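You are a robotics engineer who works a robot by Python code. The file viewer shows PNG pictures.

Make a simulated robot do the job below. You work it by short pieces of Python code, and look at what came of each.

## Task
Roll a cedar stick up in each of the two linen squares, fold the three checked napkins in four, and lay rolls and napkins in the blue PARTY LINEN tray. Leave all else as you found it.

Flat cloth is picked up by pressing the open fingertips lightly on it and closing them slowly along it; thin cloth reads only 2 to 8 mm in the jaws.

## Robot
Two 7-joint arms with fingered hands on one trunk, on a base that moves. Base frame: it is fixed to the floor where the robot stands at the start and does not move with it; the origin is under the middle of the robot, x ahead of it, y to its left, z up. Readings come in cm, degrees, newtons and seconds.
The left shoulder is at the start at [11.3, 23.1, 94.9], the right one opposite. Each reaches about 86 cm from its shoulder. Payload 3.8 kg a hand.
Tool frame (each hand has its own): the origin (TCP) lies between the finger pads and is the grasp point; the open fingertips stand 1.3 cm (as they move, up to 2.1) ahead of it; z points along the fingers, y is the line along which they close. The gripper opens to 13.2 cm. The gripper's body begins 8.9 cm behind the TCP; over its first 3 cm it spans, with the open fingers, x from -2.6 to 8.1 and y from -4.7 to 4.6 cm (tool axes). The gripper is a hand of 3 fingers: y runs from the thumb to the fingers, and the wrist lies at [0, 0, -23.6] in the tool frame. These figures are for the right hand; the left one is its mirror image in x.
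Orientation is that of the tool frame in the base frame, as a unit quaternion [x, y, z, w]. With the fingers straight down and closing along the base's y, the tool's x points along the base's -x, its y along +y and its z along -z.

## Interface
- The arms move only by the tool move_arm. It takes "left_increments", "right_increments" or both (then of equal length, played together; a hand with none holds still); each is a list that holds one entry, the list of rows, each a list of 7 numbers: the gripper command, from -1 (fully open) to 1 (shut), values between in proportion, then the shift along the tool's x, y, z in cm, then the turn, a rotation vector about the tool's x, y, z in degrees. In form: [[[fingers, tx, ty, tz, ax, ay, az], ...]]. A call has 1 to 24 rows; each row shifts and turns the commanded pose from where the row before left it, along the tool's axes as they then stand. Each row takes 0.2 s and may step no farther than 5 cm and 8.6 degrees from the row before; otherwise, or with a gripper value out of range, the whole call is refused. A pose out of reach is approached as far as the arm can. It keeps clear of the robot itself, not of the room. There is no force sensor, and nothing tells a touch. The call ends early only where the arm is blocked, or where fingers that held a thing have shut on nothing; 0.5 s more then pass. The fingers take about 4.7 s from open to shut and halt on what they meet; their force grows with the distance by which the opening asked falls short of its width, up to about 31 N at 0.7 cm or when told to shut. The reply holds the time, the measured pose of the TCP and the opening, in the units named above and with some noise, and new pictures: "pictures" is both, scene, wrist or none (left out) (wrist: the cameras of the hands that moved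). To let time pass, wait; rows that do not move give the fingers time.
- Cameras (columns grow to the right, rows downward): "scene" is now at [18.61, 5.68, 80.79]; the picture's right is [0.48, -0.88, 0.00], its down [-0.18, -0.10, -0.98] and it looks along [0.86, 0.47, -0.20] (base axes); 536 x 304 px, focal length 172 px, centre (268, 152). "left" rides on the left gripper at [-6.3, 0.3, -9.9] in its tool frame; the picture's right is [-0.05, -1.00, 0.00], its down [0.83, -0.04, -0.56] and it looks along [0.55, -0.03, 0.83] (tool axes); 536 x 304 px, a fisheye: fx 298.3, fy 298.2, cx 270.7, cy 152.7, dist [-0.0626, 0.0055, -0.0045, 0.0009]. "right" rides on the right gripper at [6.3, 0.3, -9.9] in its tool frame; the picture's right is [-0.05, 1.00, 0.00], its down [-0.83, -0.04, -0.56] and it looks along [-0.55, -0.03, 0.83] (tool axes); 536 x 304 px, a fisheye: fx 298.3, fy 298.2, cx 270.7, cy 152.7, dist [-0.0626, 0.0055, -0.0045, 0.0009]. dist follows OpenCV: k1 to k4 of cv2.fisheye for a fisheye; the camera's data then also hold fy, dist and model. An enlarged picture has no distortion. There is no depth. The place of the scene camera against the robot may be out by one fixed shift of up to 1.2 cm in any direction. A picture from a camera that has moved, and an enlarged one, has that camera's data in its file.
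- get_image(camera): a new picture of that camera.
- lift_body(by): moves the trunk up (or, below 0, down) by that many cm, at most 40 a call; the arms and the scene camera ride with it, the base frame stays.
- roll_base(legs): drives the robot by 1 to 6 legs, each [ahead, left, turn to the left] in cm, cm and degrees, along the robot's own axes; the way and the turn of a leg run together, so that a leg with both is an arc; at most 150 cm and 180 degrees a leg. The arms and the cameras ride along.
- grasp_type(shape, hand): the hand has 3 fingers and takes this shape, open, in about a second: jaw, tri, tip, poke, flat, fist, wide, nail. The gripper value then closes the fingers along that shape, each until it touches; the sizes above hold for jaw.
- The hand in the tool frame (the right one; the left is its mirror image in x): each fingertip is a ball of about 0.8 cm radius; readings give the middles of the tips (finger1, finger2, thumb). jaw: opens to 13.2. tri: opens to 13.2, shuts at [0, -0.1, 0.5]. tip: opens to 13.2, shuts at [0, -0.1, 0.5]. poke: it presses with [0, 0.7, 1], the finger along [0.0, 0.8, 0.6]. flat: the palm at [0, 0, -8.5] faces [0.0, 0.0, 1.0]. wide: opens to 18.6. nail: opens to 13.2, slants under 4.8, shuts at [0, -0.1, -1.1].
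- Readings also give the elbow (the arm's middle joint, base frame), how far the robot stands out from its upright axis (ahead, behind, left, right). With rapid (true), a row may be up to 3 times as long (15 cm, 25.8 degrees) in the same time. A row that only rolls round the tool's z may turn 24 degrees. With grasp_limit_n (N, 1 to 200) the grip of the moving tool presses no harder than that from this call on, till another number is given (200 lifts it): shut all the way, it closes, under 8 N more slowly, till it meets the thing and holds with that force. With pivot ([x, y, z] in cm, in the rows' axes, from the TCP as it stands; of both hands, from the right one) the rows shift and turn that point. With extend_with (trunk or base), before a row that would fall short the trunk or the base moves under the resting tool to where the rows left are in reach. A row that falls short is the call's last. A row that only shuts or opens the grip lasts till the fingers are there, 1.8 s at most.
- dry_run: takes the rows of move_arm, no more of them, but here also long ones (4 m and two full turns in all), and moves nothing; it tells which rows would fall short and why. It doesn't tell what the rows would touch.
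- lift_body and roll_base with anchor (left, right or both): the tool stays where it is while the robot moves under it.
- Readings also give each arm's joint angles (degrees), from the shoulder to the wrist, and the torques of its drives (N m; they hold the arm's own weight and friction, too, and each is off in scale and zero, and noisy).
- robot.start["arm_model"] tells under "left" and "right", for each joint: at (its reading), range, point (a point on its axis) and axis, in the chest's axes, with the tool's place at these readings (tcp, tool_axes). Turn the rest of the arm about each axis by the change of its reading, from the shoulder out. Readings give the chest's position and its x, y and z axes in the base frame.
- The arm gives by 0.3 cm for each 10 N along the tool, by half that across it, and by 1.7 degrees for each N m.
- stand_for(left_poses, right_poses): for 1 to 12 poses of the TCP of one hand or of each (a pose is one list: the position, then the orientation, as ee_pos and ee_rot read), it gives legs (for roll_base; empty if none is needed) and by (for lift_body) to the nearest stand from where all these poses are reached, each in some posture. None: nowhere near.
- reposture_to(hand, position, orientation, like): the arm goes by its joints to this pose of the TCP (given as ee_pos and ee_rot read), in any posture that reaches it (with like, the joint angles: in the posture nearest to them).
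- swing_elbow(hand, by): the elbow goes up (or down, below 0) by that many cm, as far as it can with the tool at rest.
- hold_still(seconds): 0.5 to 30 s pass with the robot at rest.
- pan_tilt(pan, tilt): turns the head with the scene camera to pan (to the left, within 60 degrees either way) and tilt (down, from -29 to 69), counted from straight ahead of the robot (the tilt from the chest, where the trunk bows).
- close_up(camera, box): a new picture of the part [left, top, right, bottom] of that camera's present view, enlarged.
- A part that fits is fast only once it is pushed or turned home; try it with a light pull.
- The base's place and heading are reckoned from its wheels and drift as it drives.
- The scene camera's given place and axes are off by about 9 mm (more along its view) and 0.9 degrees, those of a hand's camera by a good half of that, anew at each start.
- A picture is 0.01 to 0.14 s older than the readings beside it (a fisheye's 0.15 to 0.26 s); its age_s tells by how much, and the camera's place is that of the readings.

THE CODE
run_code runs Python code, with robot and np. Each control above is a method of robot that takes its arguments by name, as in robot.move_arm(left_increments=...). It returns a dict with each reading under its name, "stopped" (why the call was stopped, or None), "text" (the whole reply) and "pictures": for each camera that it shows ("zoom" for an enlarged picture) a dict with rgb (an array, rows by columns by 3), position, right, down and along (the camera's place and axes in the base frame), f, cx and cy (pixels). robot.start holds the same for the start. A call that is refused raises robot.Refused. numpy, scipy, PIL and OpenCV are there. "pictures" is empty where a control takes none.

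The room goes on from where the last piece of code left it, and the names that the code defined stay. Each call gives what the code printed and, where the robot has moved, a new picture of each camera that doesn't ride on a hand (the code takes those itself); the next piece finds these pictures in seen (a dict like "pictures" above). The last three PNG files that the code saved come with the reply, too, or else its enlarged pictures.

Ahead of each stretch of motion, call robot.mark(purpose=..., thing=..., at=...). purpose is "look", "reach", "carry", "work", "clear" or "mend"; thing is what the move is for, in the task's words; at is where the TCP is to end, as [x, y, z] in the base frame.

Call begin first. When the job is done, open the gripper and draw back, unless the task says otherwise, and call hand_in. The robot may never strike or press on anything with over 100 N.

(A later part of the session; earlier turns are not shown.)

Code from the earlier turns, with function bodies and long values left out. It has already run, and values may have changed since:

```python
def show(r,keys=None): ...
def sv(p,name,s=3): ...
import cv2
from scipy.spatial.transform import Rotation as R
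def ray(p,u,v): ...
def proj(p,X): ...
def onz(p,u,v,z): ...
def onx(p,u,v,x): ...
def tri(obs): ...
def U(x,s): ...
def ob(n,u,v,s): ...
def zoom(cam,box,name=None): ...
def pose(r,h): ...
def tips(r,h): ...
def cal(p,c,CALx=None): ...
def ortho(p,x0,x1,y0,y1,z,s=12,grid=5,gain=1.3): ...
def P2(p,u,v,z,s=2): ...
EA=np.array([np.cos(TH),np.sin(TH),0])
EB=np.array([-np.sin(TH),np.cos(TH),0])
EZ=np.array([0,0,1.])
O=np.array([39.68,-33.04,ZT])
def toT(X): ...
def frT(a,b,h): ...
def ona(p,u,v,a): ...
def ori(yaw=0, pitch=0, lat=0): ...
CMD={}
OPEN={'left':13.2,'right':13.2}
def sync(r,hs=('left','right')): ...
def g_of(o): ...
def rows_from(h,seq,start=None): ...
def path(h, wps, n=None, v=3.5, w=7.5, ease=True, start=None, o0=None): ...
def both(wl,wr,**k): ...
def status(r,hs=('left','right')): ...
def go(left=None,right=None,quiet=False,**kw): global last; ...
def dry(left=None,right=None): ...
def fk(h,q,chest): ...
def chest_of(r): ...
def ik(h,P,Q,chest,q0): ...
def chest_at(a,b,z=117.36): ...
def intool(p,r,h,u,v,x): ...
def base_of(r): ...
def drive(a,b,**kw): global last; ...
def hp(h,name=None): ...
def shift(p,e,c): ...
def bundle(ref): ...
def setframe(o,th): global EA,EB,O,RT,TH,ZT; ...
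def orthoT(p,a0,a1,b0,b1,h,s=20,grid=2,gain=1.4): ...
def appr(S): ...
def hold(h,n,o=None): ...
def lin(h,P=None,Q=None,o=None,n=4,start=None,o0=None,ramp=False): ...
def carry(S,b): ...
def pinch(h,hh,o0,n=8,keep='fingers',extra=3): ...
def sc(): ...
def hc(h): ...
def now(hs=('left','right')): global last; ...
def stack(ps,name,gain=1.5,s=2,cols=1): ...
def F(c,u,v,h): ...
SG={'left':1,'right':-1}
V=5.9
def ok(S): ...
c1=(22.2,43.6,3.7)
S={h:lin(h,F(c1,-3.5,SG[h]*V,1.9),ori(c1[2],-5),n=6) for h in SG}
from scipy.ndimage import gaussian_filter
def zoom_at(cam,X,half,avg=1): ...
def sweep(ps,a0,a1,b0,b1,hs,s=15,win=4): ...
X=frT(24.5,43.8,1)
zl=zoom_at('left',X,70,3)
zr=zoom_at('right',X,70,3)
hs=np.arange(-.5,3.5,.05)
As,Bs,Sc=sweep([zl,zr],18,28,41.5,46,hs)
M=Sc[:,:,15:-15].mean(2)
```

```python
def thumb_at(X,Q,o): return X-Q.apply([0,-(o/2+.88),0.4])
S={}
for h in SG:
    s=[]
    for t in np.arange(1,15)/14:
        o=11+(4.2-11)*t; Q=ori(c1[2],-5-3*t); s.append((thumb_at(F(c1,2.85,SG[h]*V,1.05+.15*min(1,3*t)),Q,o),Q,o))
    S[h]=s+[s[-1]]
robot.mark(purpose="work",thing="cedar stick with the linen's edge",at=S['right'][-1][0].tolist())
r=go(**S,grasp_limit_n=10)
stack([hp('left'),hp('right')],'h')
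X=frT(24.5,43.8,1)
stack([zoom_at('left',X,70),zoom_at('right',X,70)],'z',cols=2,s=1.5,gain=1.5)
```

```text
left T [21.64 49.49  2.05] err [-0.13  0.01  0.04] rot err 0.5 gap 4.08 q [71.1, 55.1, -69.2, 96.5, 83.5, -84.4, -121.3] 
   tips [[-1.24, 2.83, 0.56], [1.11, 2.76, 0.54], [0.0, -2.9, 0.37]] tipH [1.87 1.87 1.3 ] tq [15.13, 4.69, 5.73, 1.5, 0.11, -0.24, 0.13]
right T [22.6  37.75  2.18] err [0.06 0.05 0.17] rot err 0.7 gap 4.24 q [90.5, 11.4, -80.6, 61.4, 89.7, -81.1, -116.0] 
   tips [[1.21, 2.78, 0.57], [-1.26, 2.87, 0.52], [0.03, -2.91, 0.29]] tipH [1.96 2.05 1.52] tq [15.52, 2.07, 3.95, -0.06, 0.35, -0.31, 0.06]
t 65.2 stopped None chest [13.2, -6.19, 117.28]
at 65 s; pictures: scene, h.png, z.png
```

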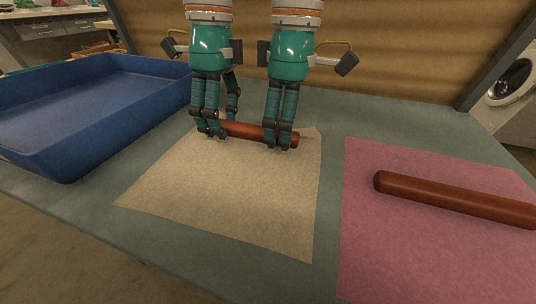

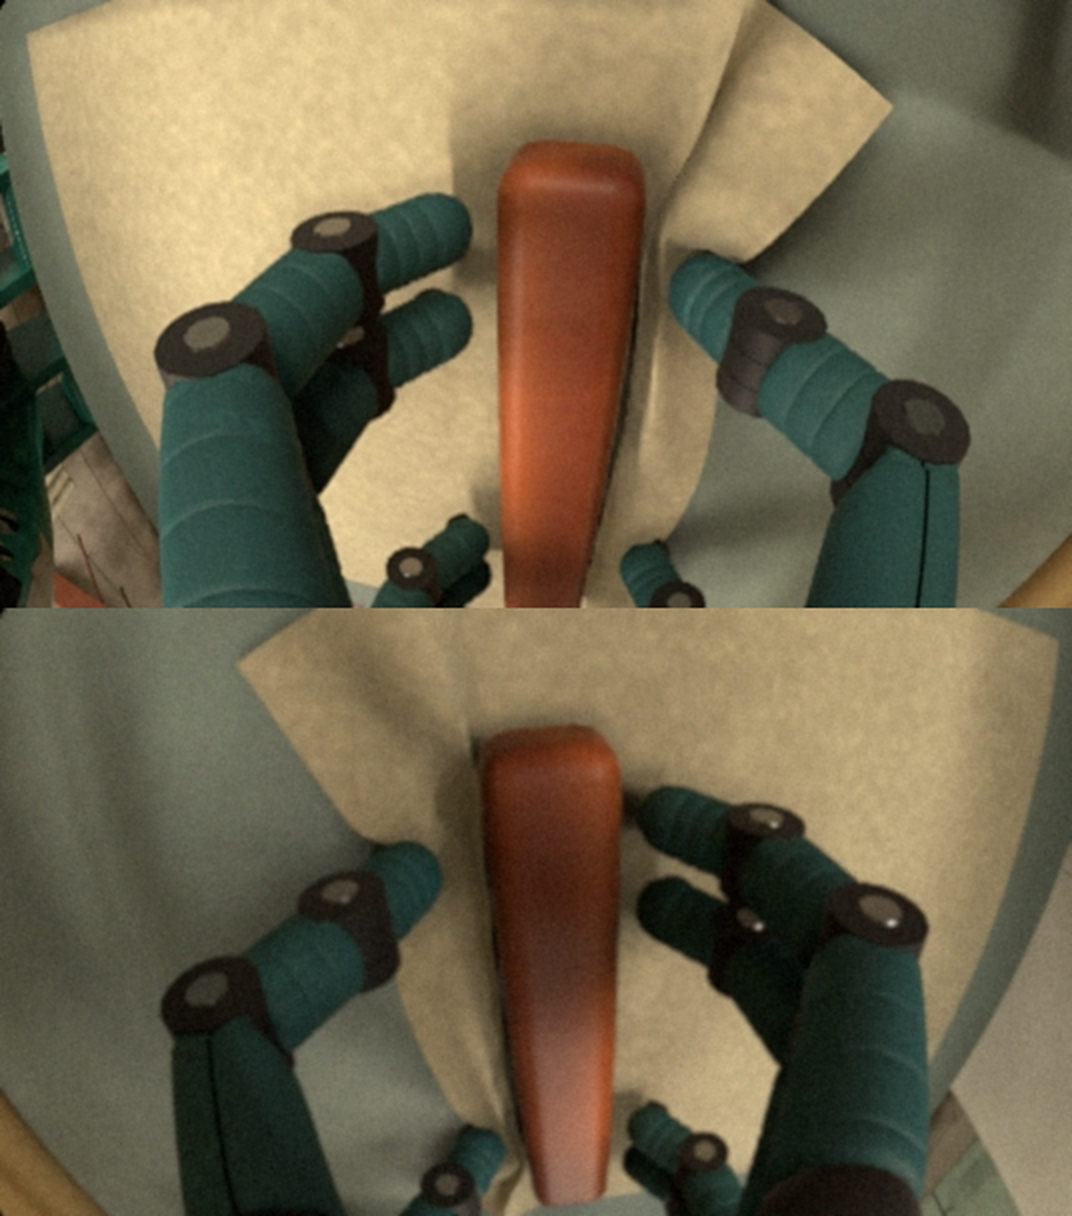

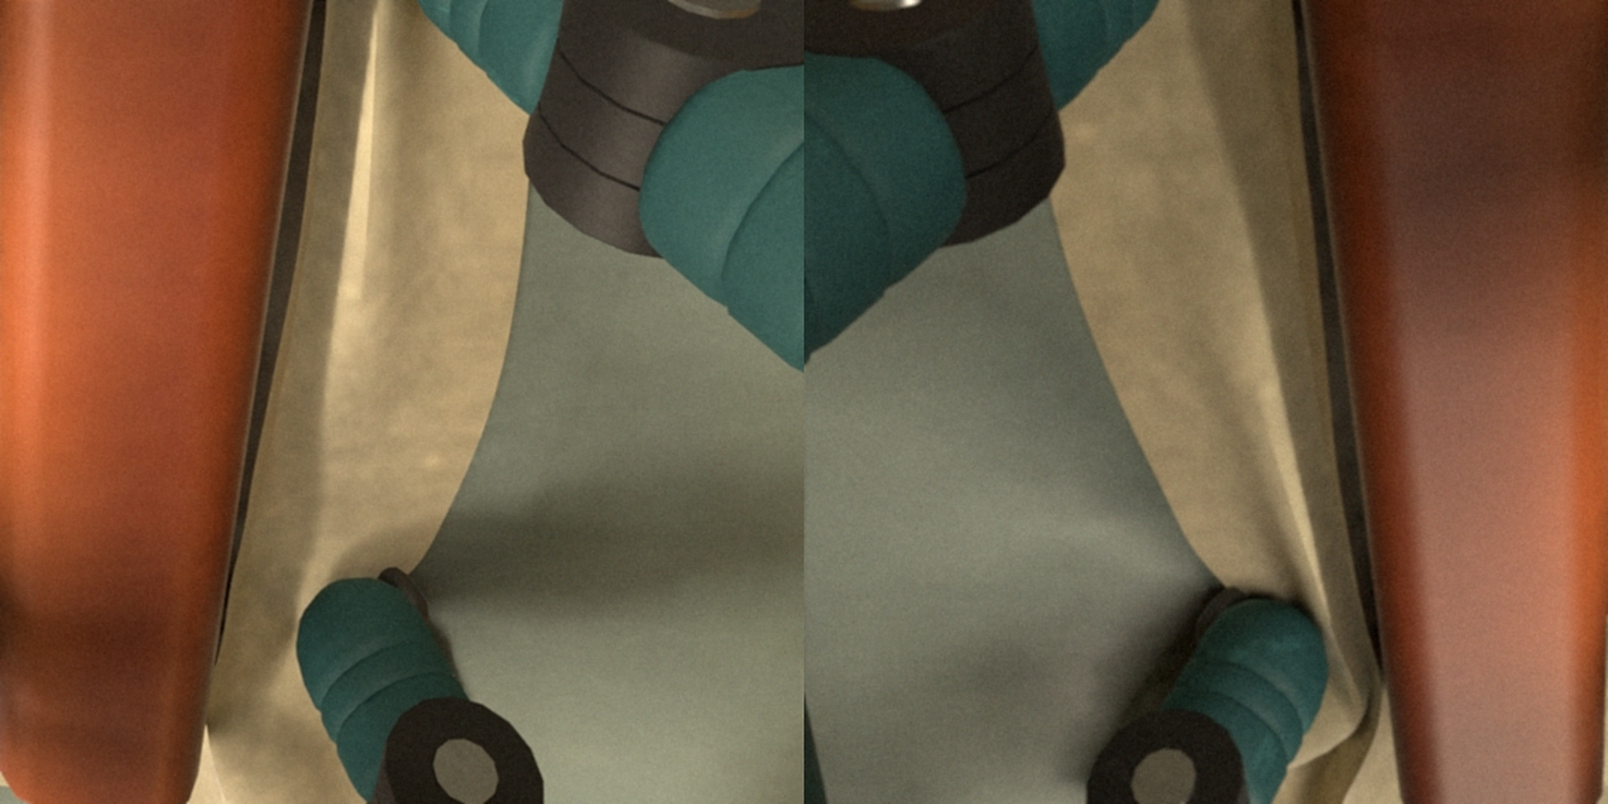

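```python
X=frT(24.5,43.8,1)
zl=zoom_at('left',X,60,4);zr=zoom_at('right',X,60,4)
hs=np.arange(-.3,3.0,.05)
As,Bs,Sc=sweep([zl,zr],22.5,27.5,41.5,46,hs,s=20,win=3)
M=Sc[:,:,15:-15].mean(2)
for i in range(0,len(As),3): print('%.1f h=%.2f c=%.2f'%(As[i],hs[M[:,i].argmax()],M[:,i].max()),end=' | ')
stack([zoom('left',[310,0,460,150]),zoom('right',[110,0,260,150]),zoom('scene',[280,110,330,160]),zoom('scene',[180,100,240,150])],'z',cols=2,s=1.5,gain=1.6)
```

```text
27.5 h=2.45 c=0.39 | 27.3 h=0.85 c=0.21 | 27.2 h=1.15 c=0.37 | 27.0 h=1.40 c=0.36 | 26.9 h=1.40 c=0.35 | 26.7 h=0.70 c=0.30 | 26.6 h=0.70 c=0.32 | 26.4 h=0.80 c=0.51 | 26.3 h=1.00 c=0.55 | 26.1 h=-0.30 c=0.51 | 26.0 h=-0.30 c=0.52 | 25.8 h=0.15 c=0.46 | 25.7 h=-0.00 c=0.36 | 25.5 h=0.05 c=0.32 | 25.4 h=1.65 c=0.21 | 25.2 h=-0.30 c=0.32 | 25.1 h=0.05 c=0.59 | 24.9 h=-0.25 c=0.67 | 24.8 h=-0.30 c=0.52 | 24.6 h=0.25 c=0.42 | 24.5 h=0.85 c=0.50 | 24.3 h=1.20 c=0.34 | 24.2 h=1.55 c=0.11 | 24.0 h=1.65 c=-0.11 | 23.9 h=0.75 c=0.08 | 23.7 h=1.90 c=0.31 | 23.6 h=2.30 c=0.79 | 23.4 h=2.40 c=0.77 | 23.3 h=-0.30 c=0.62 | 23.1 h=2.95 c=0.38 | 23.0 h=2.95 c=-0.05 | 22.8 h=2.95 c=-0.17 | 22.7 h=2.95 c=0.58 | 22.5 h=2.35 c=0.81 |
at 65 s; pictures: z.png
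```

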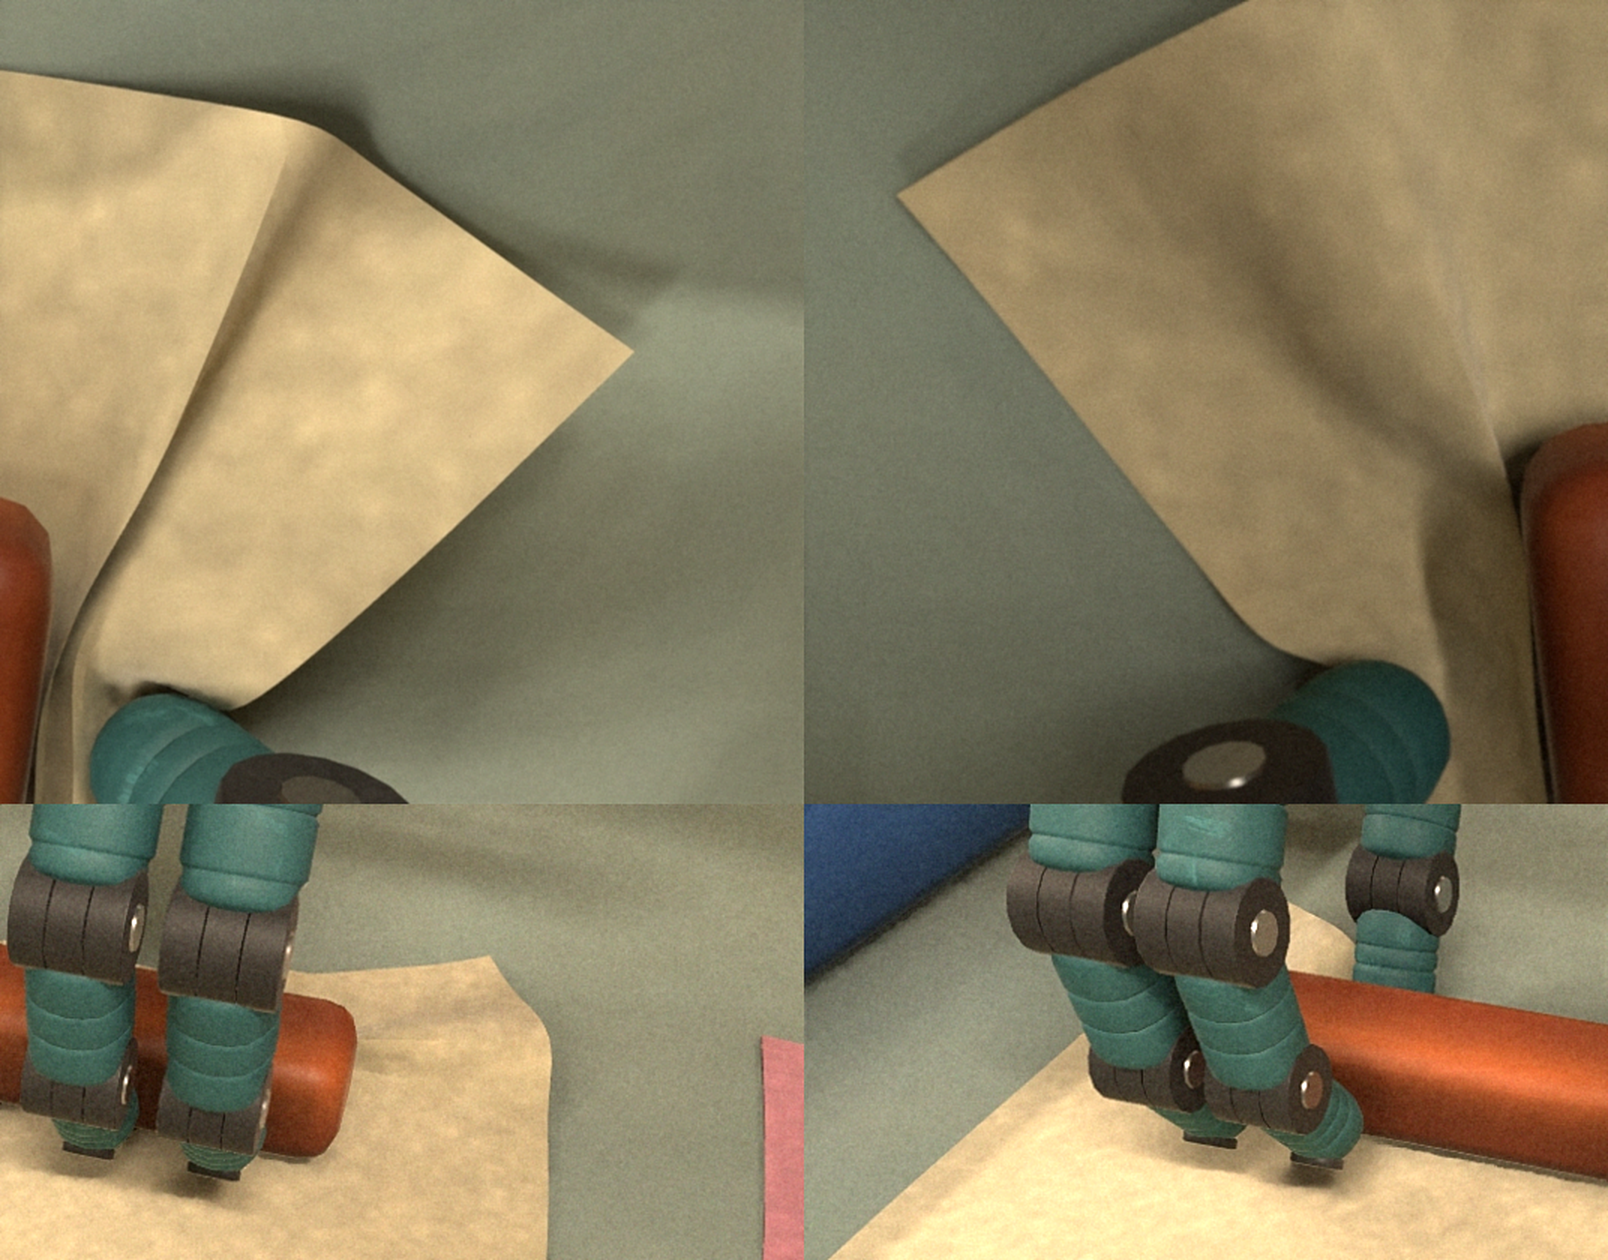

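```python
S={h:lin(h,F(c1,0.1,SG[h]*V,1.85),ori(c1[2],-8),o=1.5,n=6,ramp=True) for h in SG}
for h in SG: S[h]+=[S[h][-1]]*2
r=go(**S,grasp_limit_n=12)
stack([hp('left'),hp('right')],'h')
X=frT(24.5,43.8,1)
stack([zoom_at('left',X,70),zoom_at('right',X,70)],'z',cols=2,s=1.5,gain=1.5)
```

```text
left T [21.78 49.53  1.99] err [-0.14  0.04  0.14] rot err 0.4 gap 2.72 q [71.1, 54.9, -69.2, 96.0, 83.5, -84.3, -121.6] 
   tips [[-1.16, 2.16, 0.47], [1.18, 2.11, 0.48], [-0.06, -2.16, 0.41]] tipH [1.82 1.79 1.3 ] tq [15.08, 4.92, 5.65, 1.58, 0.13, -0.24, 0.09]
right T [22.65 37.75  2.08] err [-0.03  0.03  0.23] rot err 0.5 gap 2.84 q [90.5, 10.9, -80.6, 60.3, 89.8, -81.4, -116.5] 
   tips [[1.18, 2.14, 0.41], [-1.17, 2.16, 0.49], [-0.04, -2.07, 0.29]] tipH [1.95 1.89 1.52] tq [15.17, 3.03, 4.15, -0.11, -0.06, 0.29, 0.06]
t 67.9 stopped None chest [13.16, -6.2, 117.28]
at 68 s; pictures: scene, h.png, z.png
```

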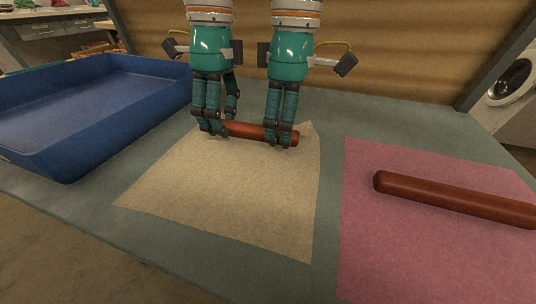

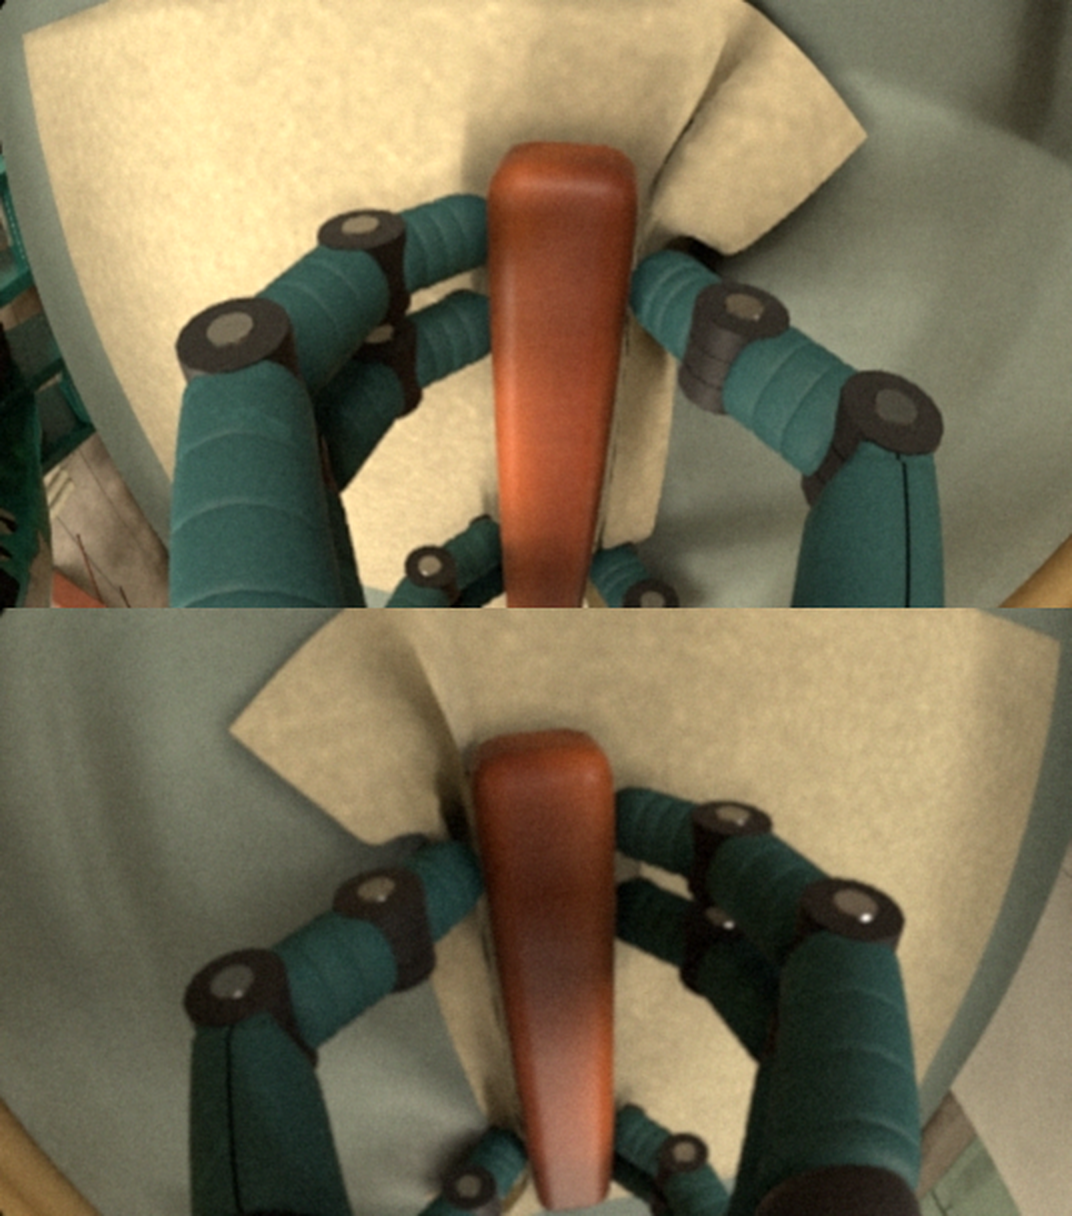

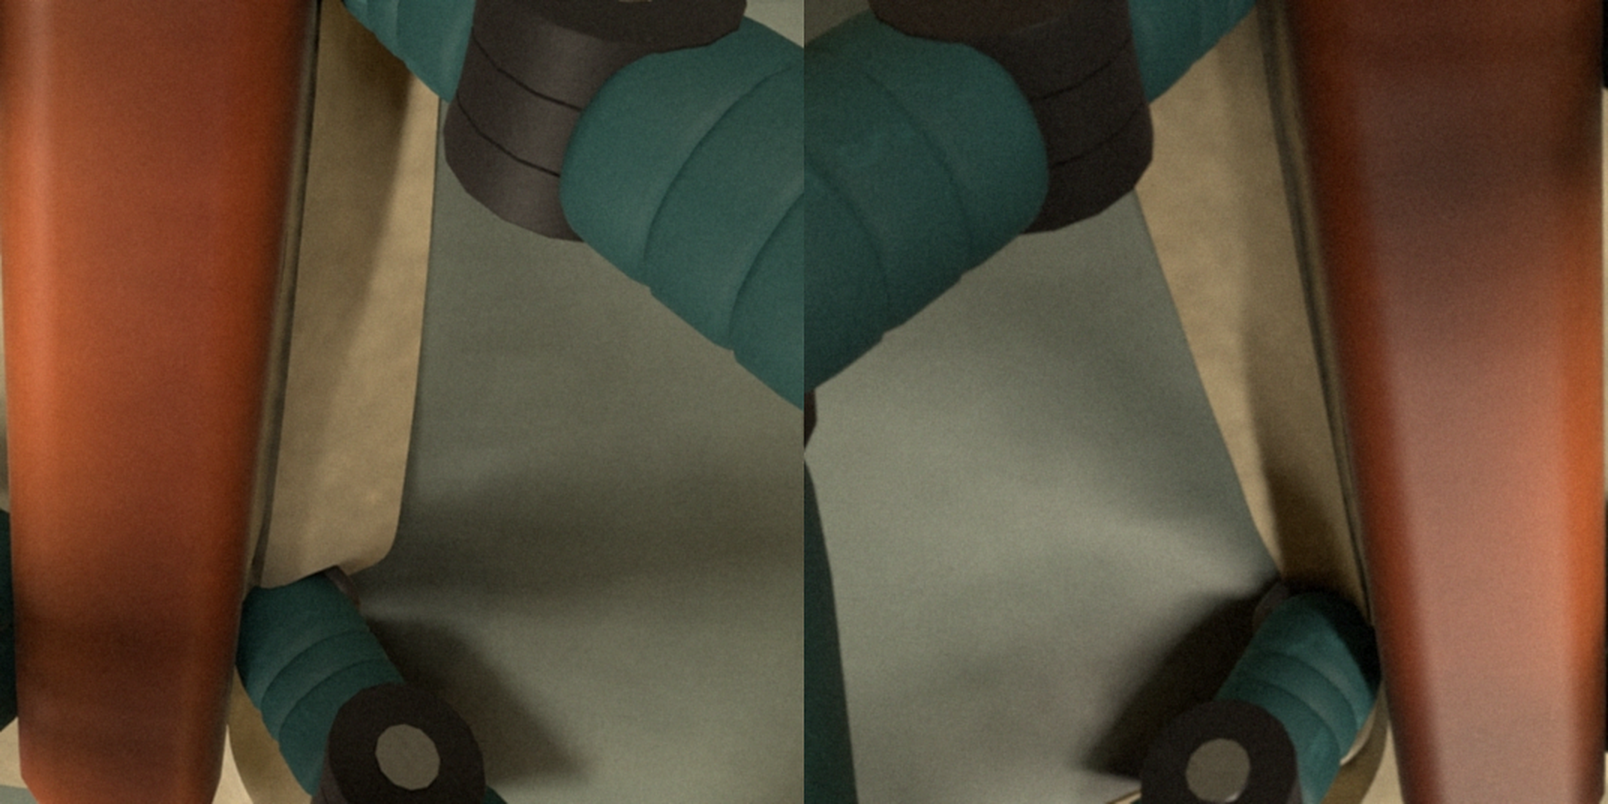

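```python
def turn_seq(h,G,c,C0,th0,th1,n,du=lambda t:-1.6*np.radians(t),hh=lambda t:max(1.55+t/40,1.55+2.1*np.sin(np.radians(t))-.3*np.cos(np.radians(t)))):
    # G: grip pose (P,Q) at angle 0; C0 stick centre; rotate about stick axis, top toward robot
    ps=np.radians(c[2]); ea=EA*np.cos(ps)+EB*np.sin(ps); eb=np.cross(EZ,ea); s=[]
    for t in np.linspace(th0,th1,n+1)[1:]:
        Rr=R.from_rotvec(-eb*np.radians(t)); C=C0+ea*du(t)+EZ*(hh(t)-hh(0))
        s.append((C+Rr.apply(G[0]-C0),Rr*G[1],OPEN[h]))
    return s
G={h:CMD[h] for h in SG}; C0=F(c1,0,0,1.55)
S={h:turn_seq(h,G[h],c1,C0,0,38,7) for h in SG}
robot.mark(purpose="work",thing="cedar stick with the linen's edge",at=S['right'][-1][0].tolist())
full={h:turn_seq(h,G[h],c1,C0,0,68,12) for h in SG}
print(ok(full))
r=go(**S)
stack([hp('left'),hp('right')],'h')
stack([zoom('scene',[170,80,340,176])],'z')
```

```text
True
left T [20.57 49.42  3.02] err [-0.08  0.01  0.12] rot err 0.3 gap 2.68 q [61.5, 63.8, -73.2, 130.0, 33.8, -78.8, -89.7] 
   tips [[-1.16, 2.16, 0.47], [1.18, 2.11, 0.48], [-0.06, -2.16, 0.41]] tipH [1.53 1.54 3.76] tq [12.31, 4.1, 5.59, 2.19, -0.57, 0.08, 0.06]
right T [21.38 37.68  2.93] err [-0.04  0.04  0.03] rot err 0.3 gap 2.76 q [94.8, 17.1, -94.9, 99.1, 49.0, -77.1, -70.7] 
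   tips [[1.16, 1.98, 0.53], [-1.22, 2.02, 0.51], [0.05, -2.25, 0.37]] tipH [1.46 1.48 3.74] tq [14.53, 2.3, 6.53, -0.09, -0.41, 0.14, 0.02]
t 69.9 stopped None chest [13.31, -6.14, 117.22]
at 70 s; pictures: scene, h.png, z.png
```

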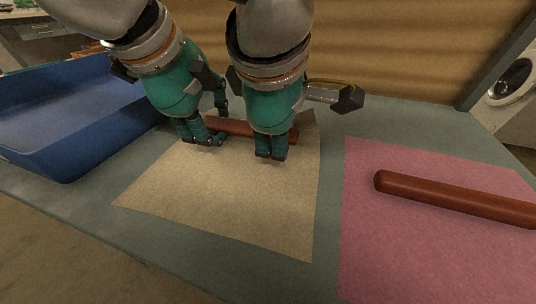

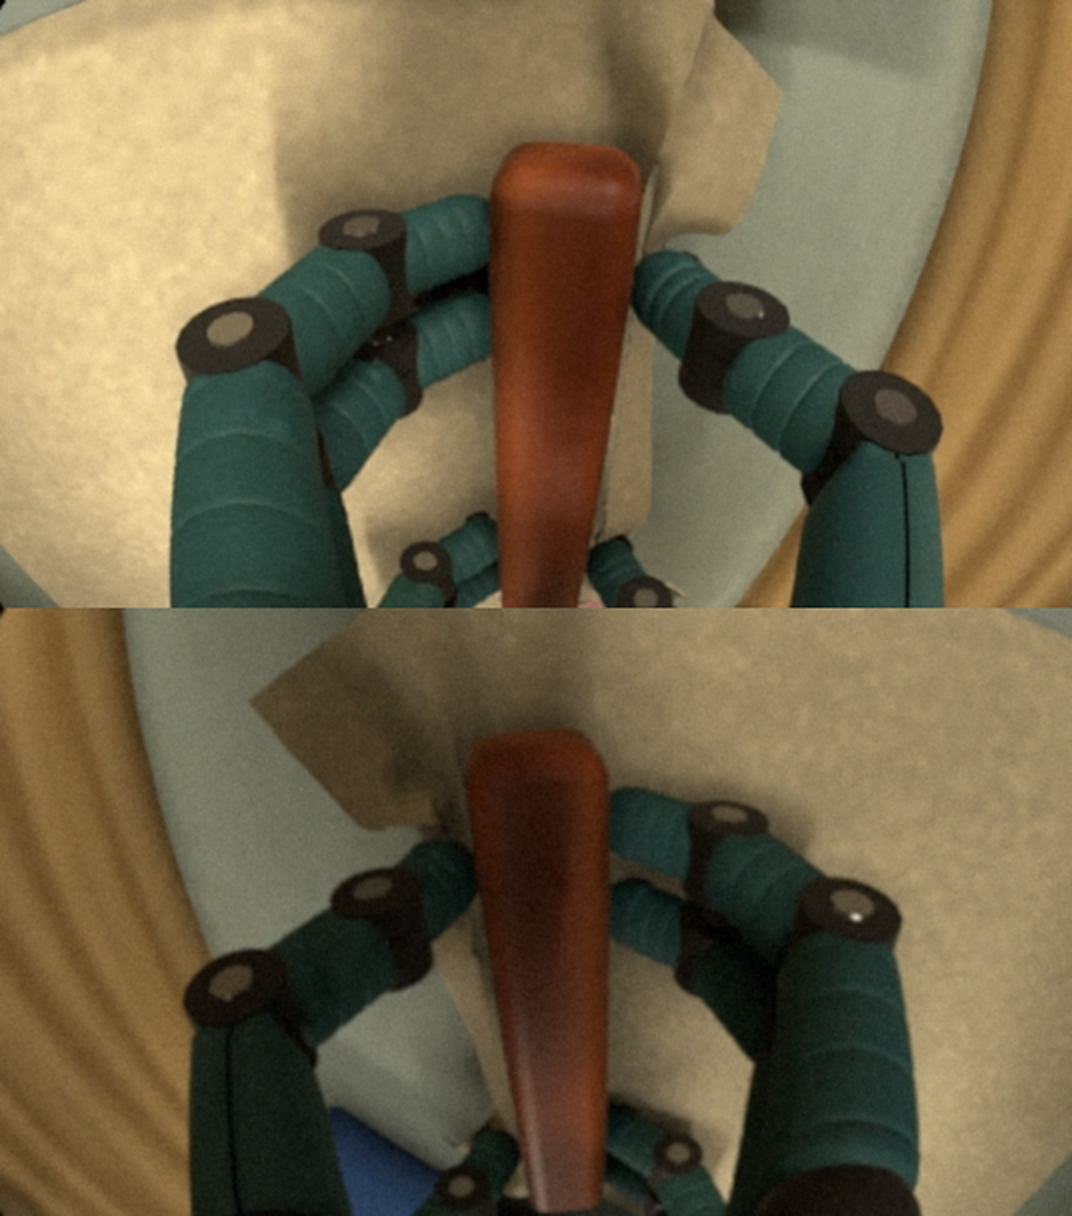

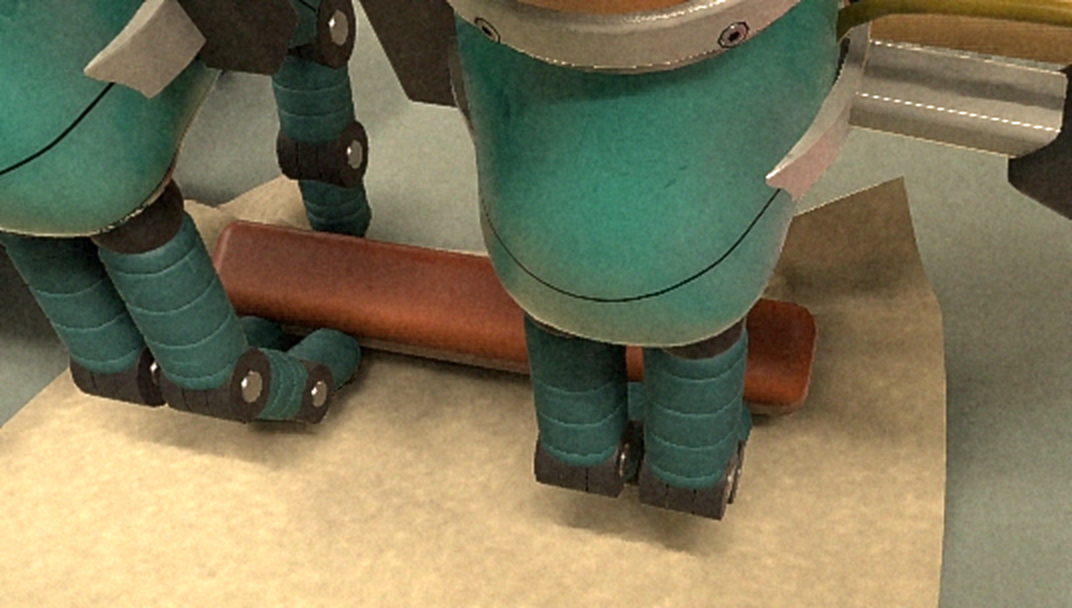

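```python
hh1=lambda t:np.interp(t,[0,38,55,73],[1.55,2.6,3.6,4.7])
S={h:turn_seq(h,G[h],c1,C0,38,73,6,hh=hh1) for h in SG}
if ok(S):
    robot.mark(purpose="work",thing="cedar stick with the linen's edge",at=S['right'][-1][0].tolist())
    r=go(**S); print(toT(r['left_elbow']),toT(r['right_elbow']))
    stack([hp('left'),hp('right')],'h')
```

```text
left T [19.49 49.34  4.96] err [-0.04 -0.    0.08] rot err 0.3 gap 2.72 q [47.9, 58.6, -85.5, 135.1, -24.5, -90.9, -76.6] 
   tips [[-1.16, 2.16, 0.47], [1.18, 2.11, 0.48], [-0.06, -2.16, 0.41]] tipH [2.81 2.84 6.75] tq [9.36, 4.35, 3.94, 3.38, -0.99, -0.47, 0.02]
right T [20.26 37.61  5.01] err [-0.03  0.05  0.13] rot err 0.1 gap 2.76 q [94.0, 5.5, -111.4, 104.6, 17.0, -101.5, -46.6] 
   tips [[1.16, 1.98, 0.53], [-1.2, 1.93, 0.48], [0.05, -2.25, 0.37]] tipH [2.99 3.06 6.89] tq [12.59, 2.3, 5.11, 0.04, -0.46, -0.63, -0.02]
t 71.7 stopped None chest [13.27, -6.19, 117.29]
[-2.56 76.49 23.27] [11.68 14.67 31.58]
at 72 s; pictures: scene, h.png
```

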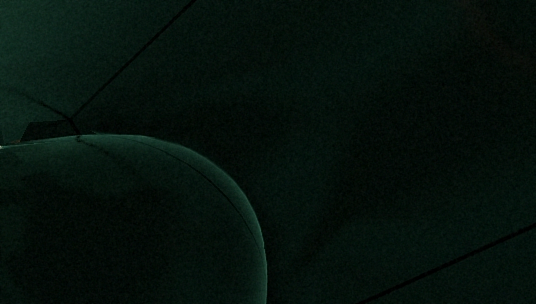

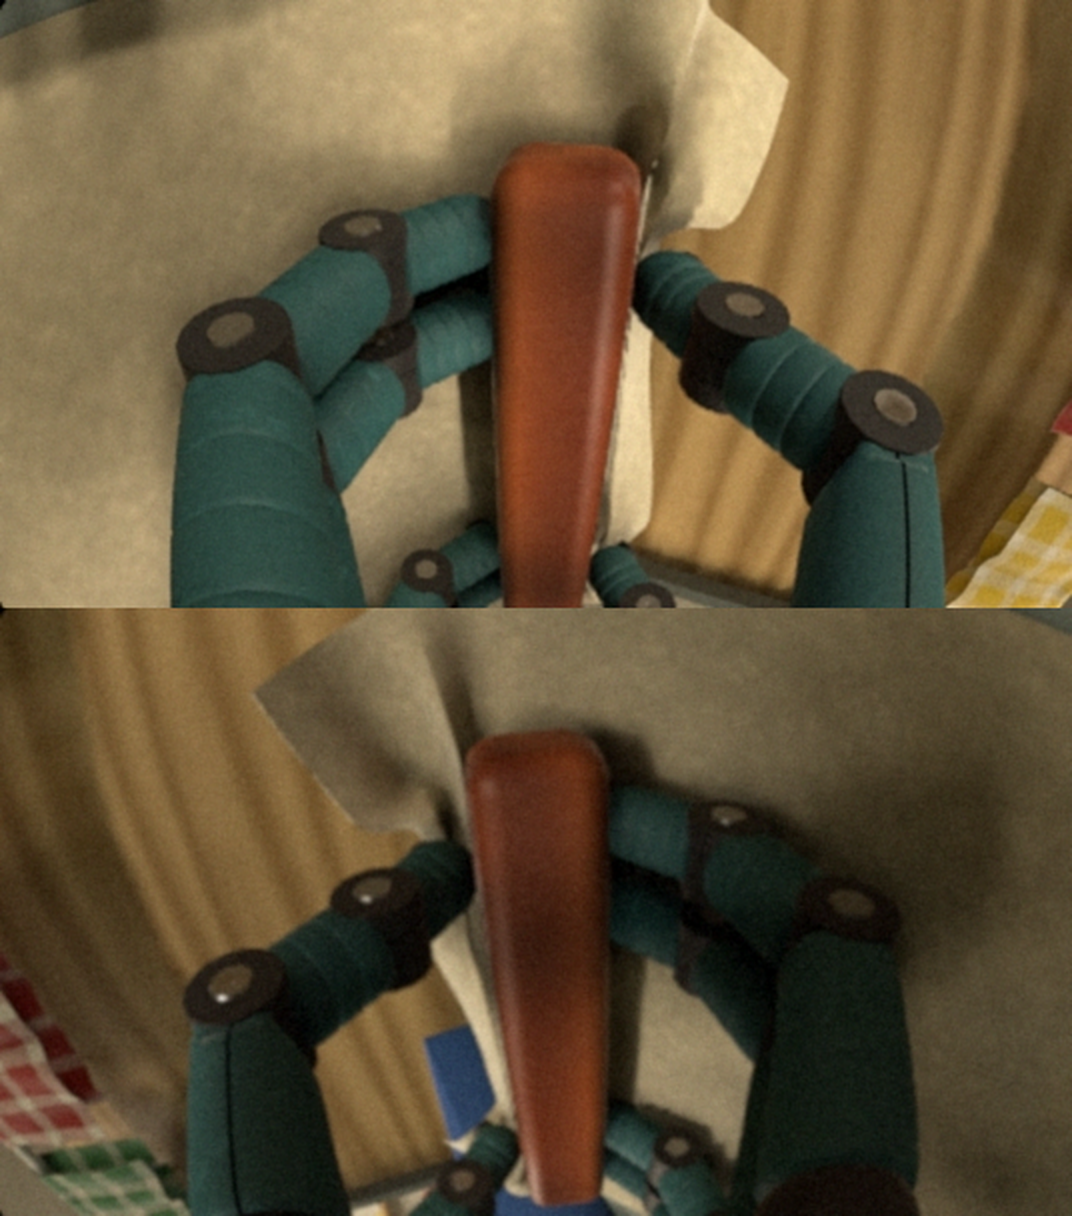

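```python
Cc=C0+(EA*np.cos(np.radians(c1[2]))+EB*np.sin(np.radians(c1[2])))*(-1.6*np.radians(73))+EZ*(4.7-1.55); print(toT(Cc))
PSI=c1[2]
def axes(psi):
    ps=np.radians(psi); ea=EA*np.cos(ps)+EB*np.sin(ps); return ea,np.cross(EZ,ea)
def orb(h,C,phi,o,rf=None,d=0.45,v=None,psi=None):
    # hand at pitch phi round stick centre C; rf: radius of the finger tips (None: centred)
    psi=PSI if psi is None else psi; ea,eb=axes(psi); Q=R.from_rotvec(-eb*np.radians(phi))*ori(psi,0)
    y=0 if rf is None else rf-(o/2+.82)
    return (C+eb*(SG[h]*V if v is None else v)+Q.apply([0,y,-d]),Q,o)
print(toT(orb('right',Cc,65,2.7)[0]),toT(CMD['right'][0]))
def reset_seq(h,C,o0,ph0=65,ph1=-17,omax=7.5):
    s=[]; n1=int(np.ceil((omax-o0)/.56))
    phs=[ph0]*(n1-3)+[ph0-2,ph0-5,ph0-10]; m=int(np.ceil((ph0-10-ph1)/8)); phs+=list(np.linspace(ph0-10,ph1+2,m+1)[1:])+[ph1]
    for i,ph in enumerate(phs):
        o=min(omax,o0+(i+1)*.56); oa=min(omax,o0+max(0,i-.3)*.56)
        rf=min(oa/2+.82,np.interp(ph,[ph1,30,ph0],[3.2,3.2,2.5]))
        p,q,_=orb(h,C,ph,oa,rf); s.append((p,q,o))
    return s
s=reset_seq('right',Cc,2.75); print(len(s))
if ok(dict(right=s)):
    robot.mark(purpose="reach",thing="cedar stick with the linen",at=s[-1][0].tolist())
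    r=go(right=s); status(r,['left'])
    stack([hp('left'),hp('right')],'h')
```

```text
[20.17 43.47  4.7 ]
[20.14 37.55  4.89] [20.29 37.56  4.88]
19
right T [21.97 37.66  4.8 ] err [-0.02 -0.01  0.07] rot err 0.2 gap 7.46 q [92.4, 7.9, -77.4, 50.3, 97.6, -89.9, -123.7] 
   tips [[1.23, 4.46, 0.51], [-1.22, 4.44, 0.51], [-0.07, -4.71, 0.39]] tipH [5.6  5.6  3.06] tq [16.76, 3.2, 4.59, 0.49, 0.13, -0.06, 0.12]
t 76.3 stopped None chest [13.26, -6.21, 117.29]
left T [19.49 49.32  4.97] err [-0.04 -0.02  0.09] rot err 0.3 gap 2.72 q [47.9, 58.6, -85.4, 135.1, -24.4, -91.0, -76.7] 
   tips [[-1.2, 2.12, 0.45], [1.18, 2.11, 0.48], [-0.06, -2.16, 0.41]] tipH [2.86 2.85 6.76] tq [9.72, 4.71, 3.96, 3.21, -1.25, -0.3, 0.11]
t 76.3 stopped None chest [13.26, -6.21, 117.29]
at 76 s; pictures: scene, h.png
```

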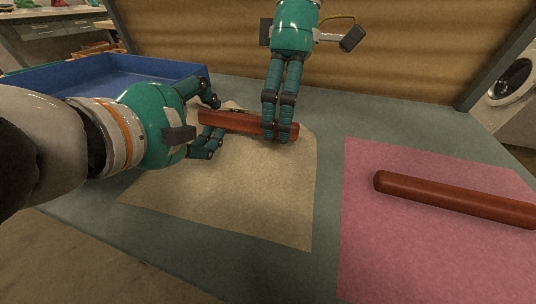

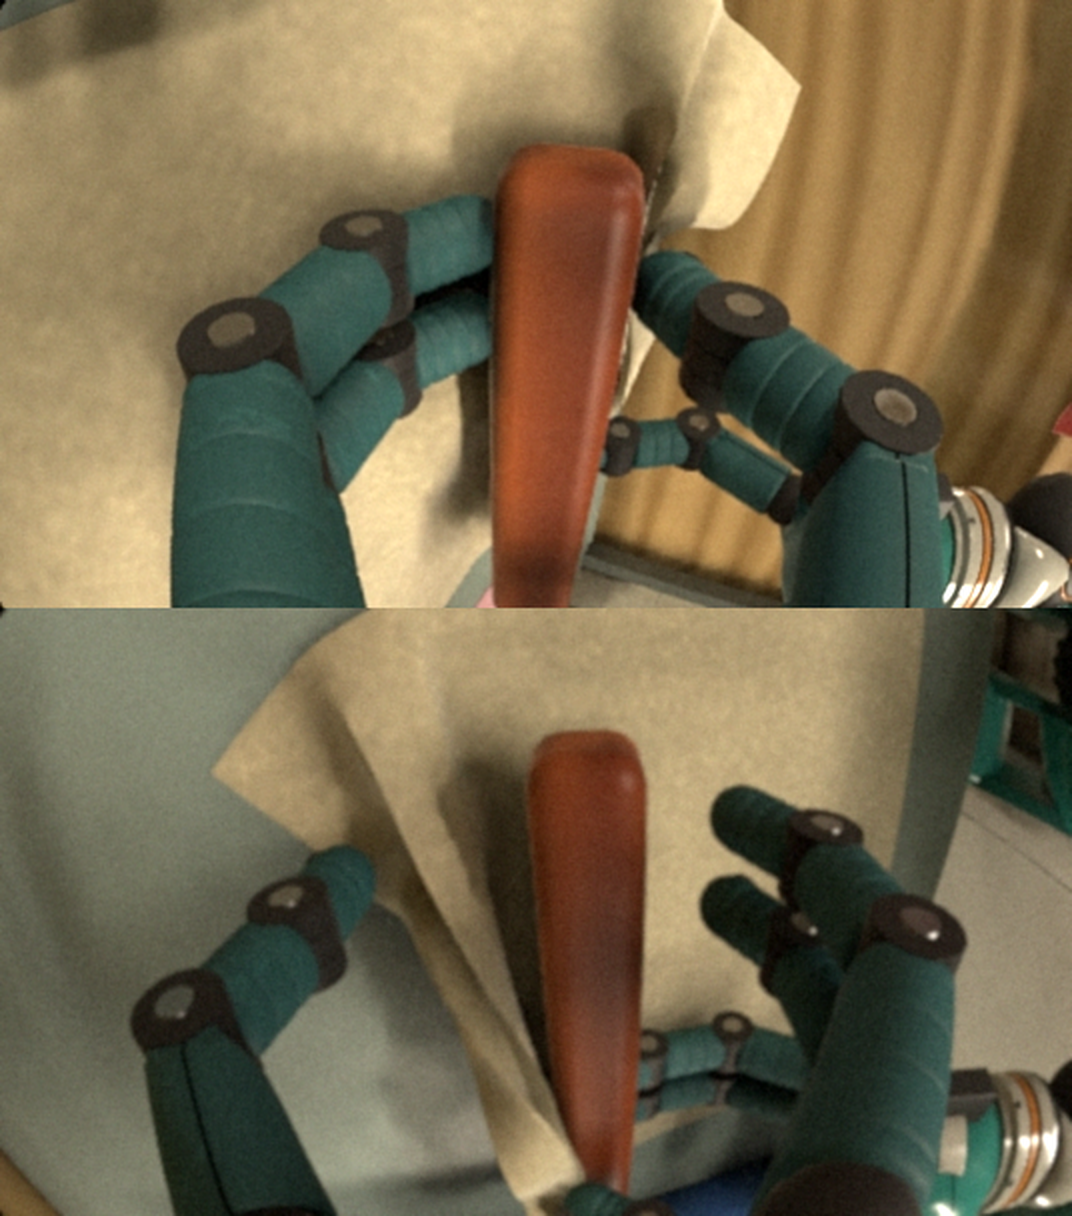

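```python
stack([zoom('right',[90,0,394,304]),zoom('right',[200,184,320,304]),zoom('scene',[185,85,330,165]),zoom('scene',[100,90,350,260])],'z',cols=2,s=1.5,gain=1.6)
```

```text
at 76 s; pictures: z.png
```

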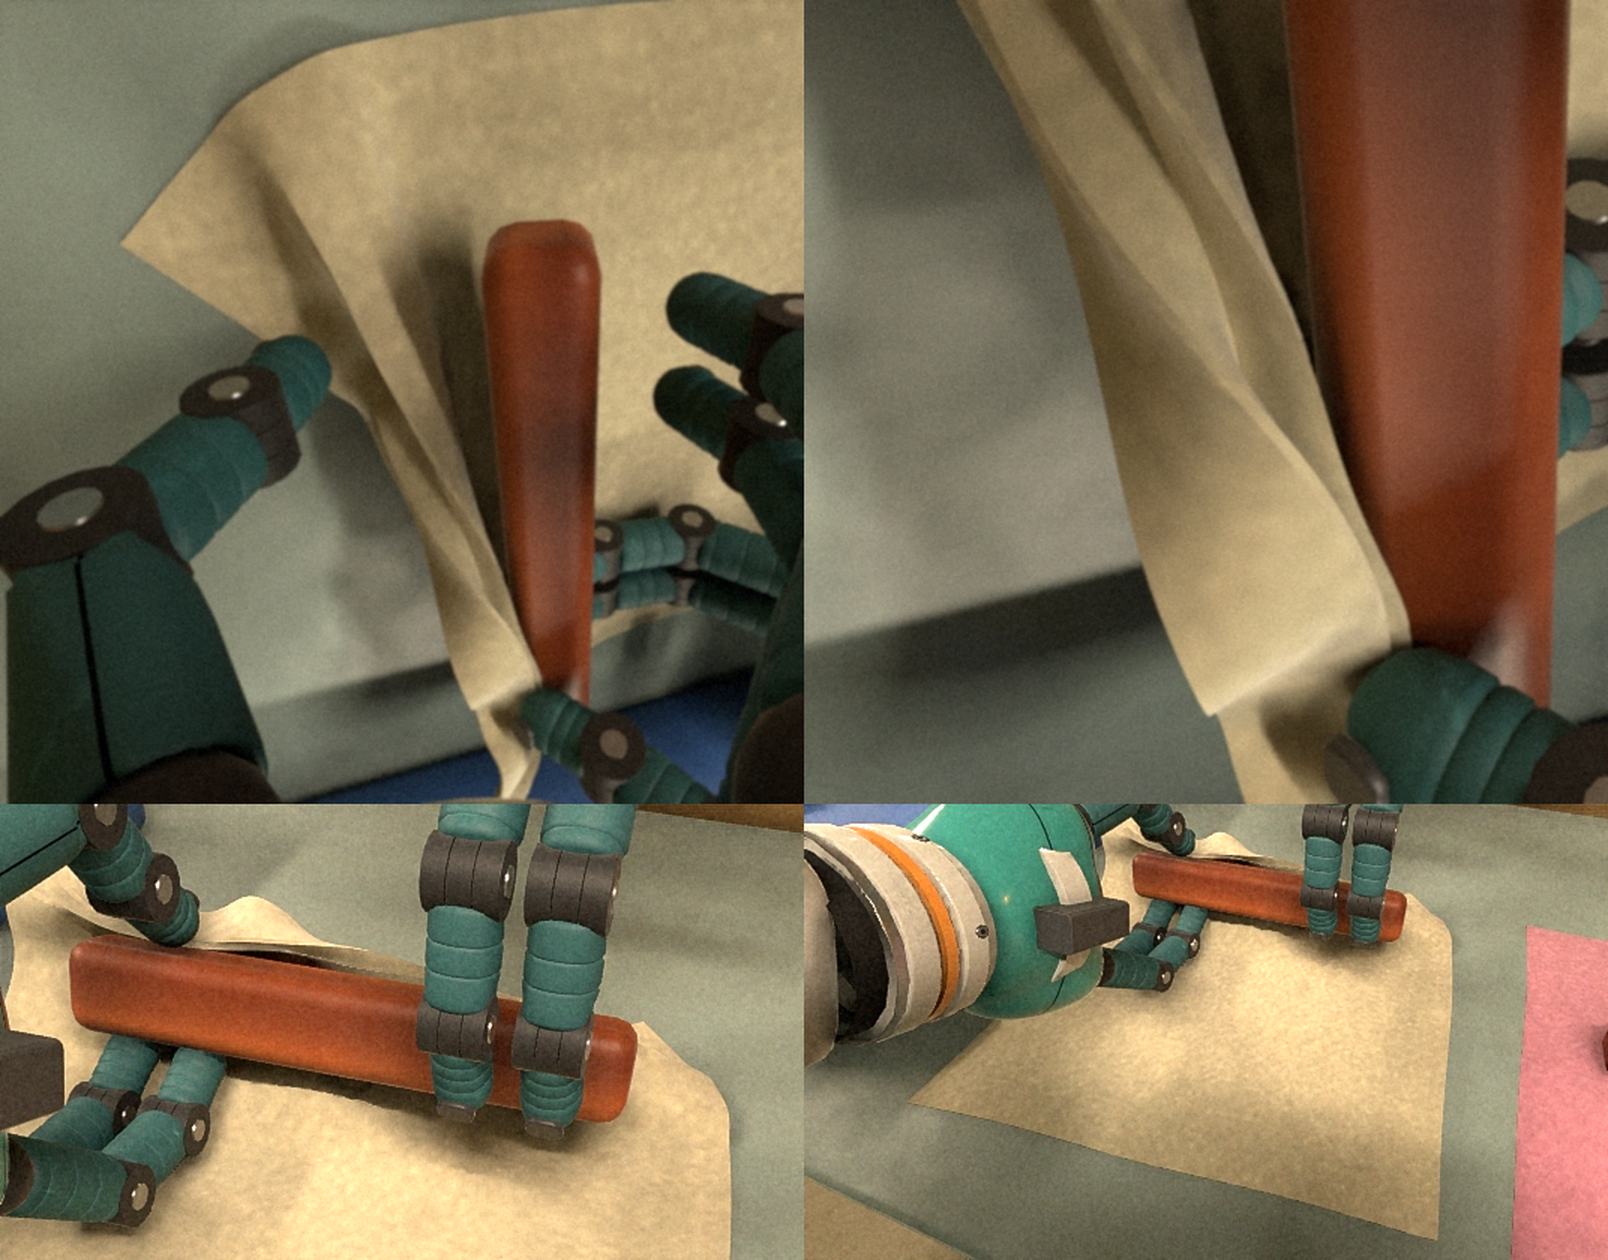

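```python
robot.mark(purpose="mend",thing="beige linen square and cedar sticks",at=frT(17.75,14.9,4.8).tolist())
ea,eb=axes(PSI)
L=[]
for t in np.linspace(0,1,17)[1:]:
    e=t*t*(3-2*t)*.3+.7*t; th=73*(1-e); Rr=R.from_rotvec(-eb*np.radians(th))
    C=C0+ea*(-2.04+4.6*e)+EZ*(max(hh1(th),1.75+ .9*np.sin(np.pi*min(1,th/73)))-1.55)
    L.append((C+Rr.apply(G['left'][0]-C0),Rr*G['left'][1],OPEN['left']))
Rr_=path('right',[(frT(21.8,37,8.5),ori(3,-12),7.5),(frT(19.5,26,8.5),ori(1,-4),6),(frT(17.75,15.4,6),ori(0,0),4.8),(frT(17.75,14.9,2.4),ori(0,0),4.8)],n=20)
L=hold('left',4)+L
S=dict(left=L,right=Rr_)
if ok(S):
    r=go(**S); stack([hp('left'),hp('right')],'h')
```

```text
left T [24.42 49.64  2.24] err [-0.05 -0.02  0.19] rot err 0.3 gap 2.56 q [73.7, 52.6, -70.1, 89.0, 85.2, -84.5, -125.9] 
   tips [[-1.24, 2.08, 0.45], [1.18, 2.11, 0.48], [-0.02, -1.9, 0.31]] tipH [2.08 2.04 1.68] tq [15.92, 4.29, 5.27, 0.9, -0.31, -0.19, 0.15]
right T [17.72 14.86  2.43] err [-0.03 -0.04  0.03] rot err 0.3 gap 4.78 q [81.8, 54.4, -84.5, 112.2, 78.1, -73.8, -103.0] 
   tips [[1.27, 3.18, 0.53], [-1.17, 3.15, 0.45], [-0.02, -3.29, 0.39]] tipH [1.9  1.98 2.04] tq [13.6, 5.2, 5.87, 0.68, -0.07, 0.06, 0.03]
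t 80.8 stopped None chest [13.26, -6.19, 117.27]
at 81 s; pictures: scene, h.png
```

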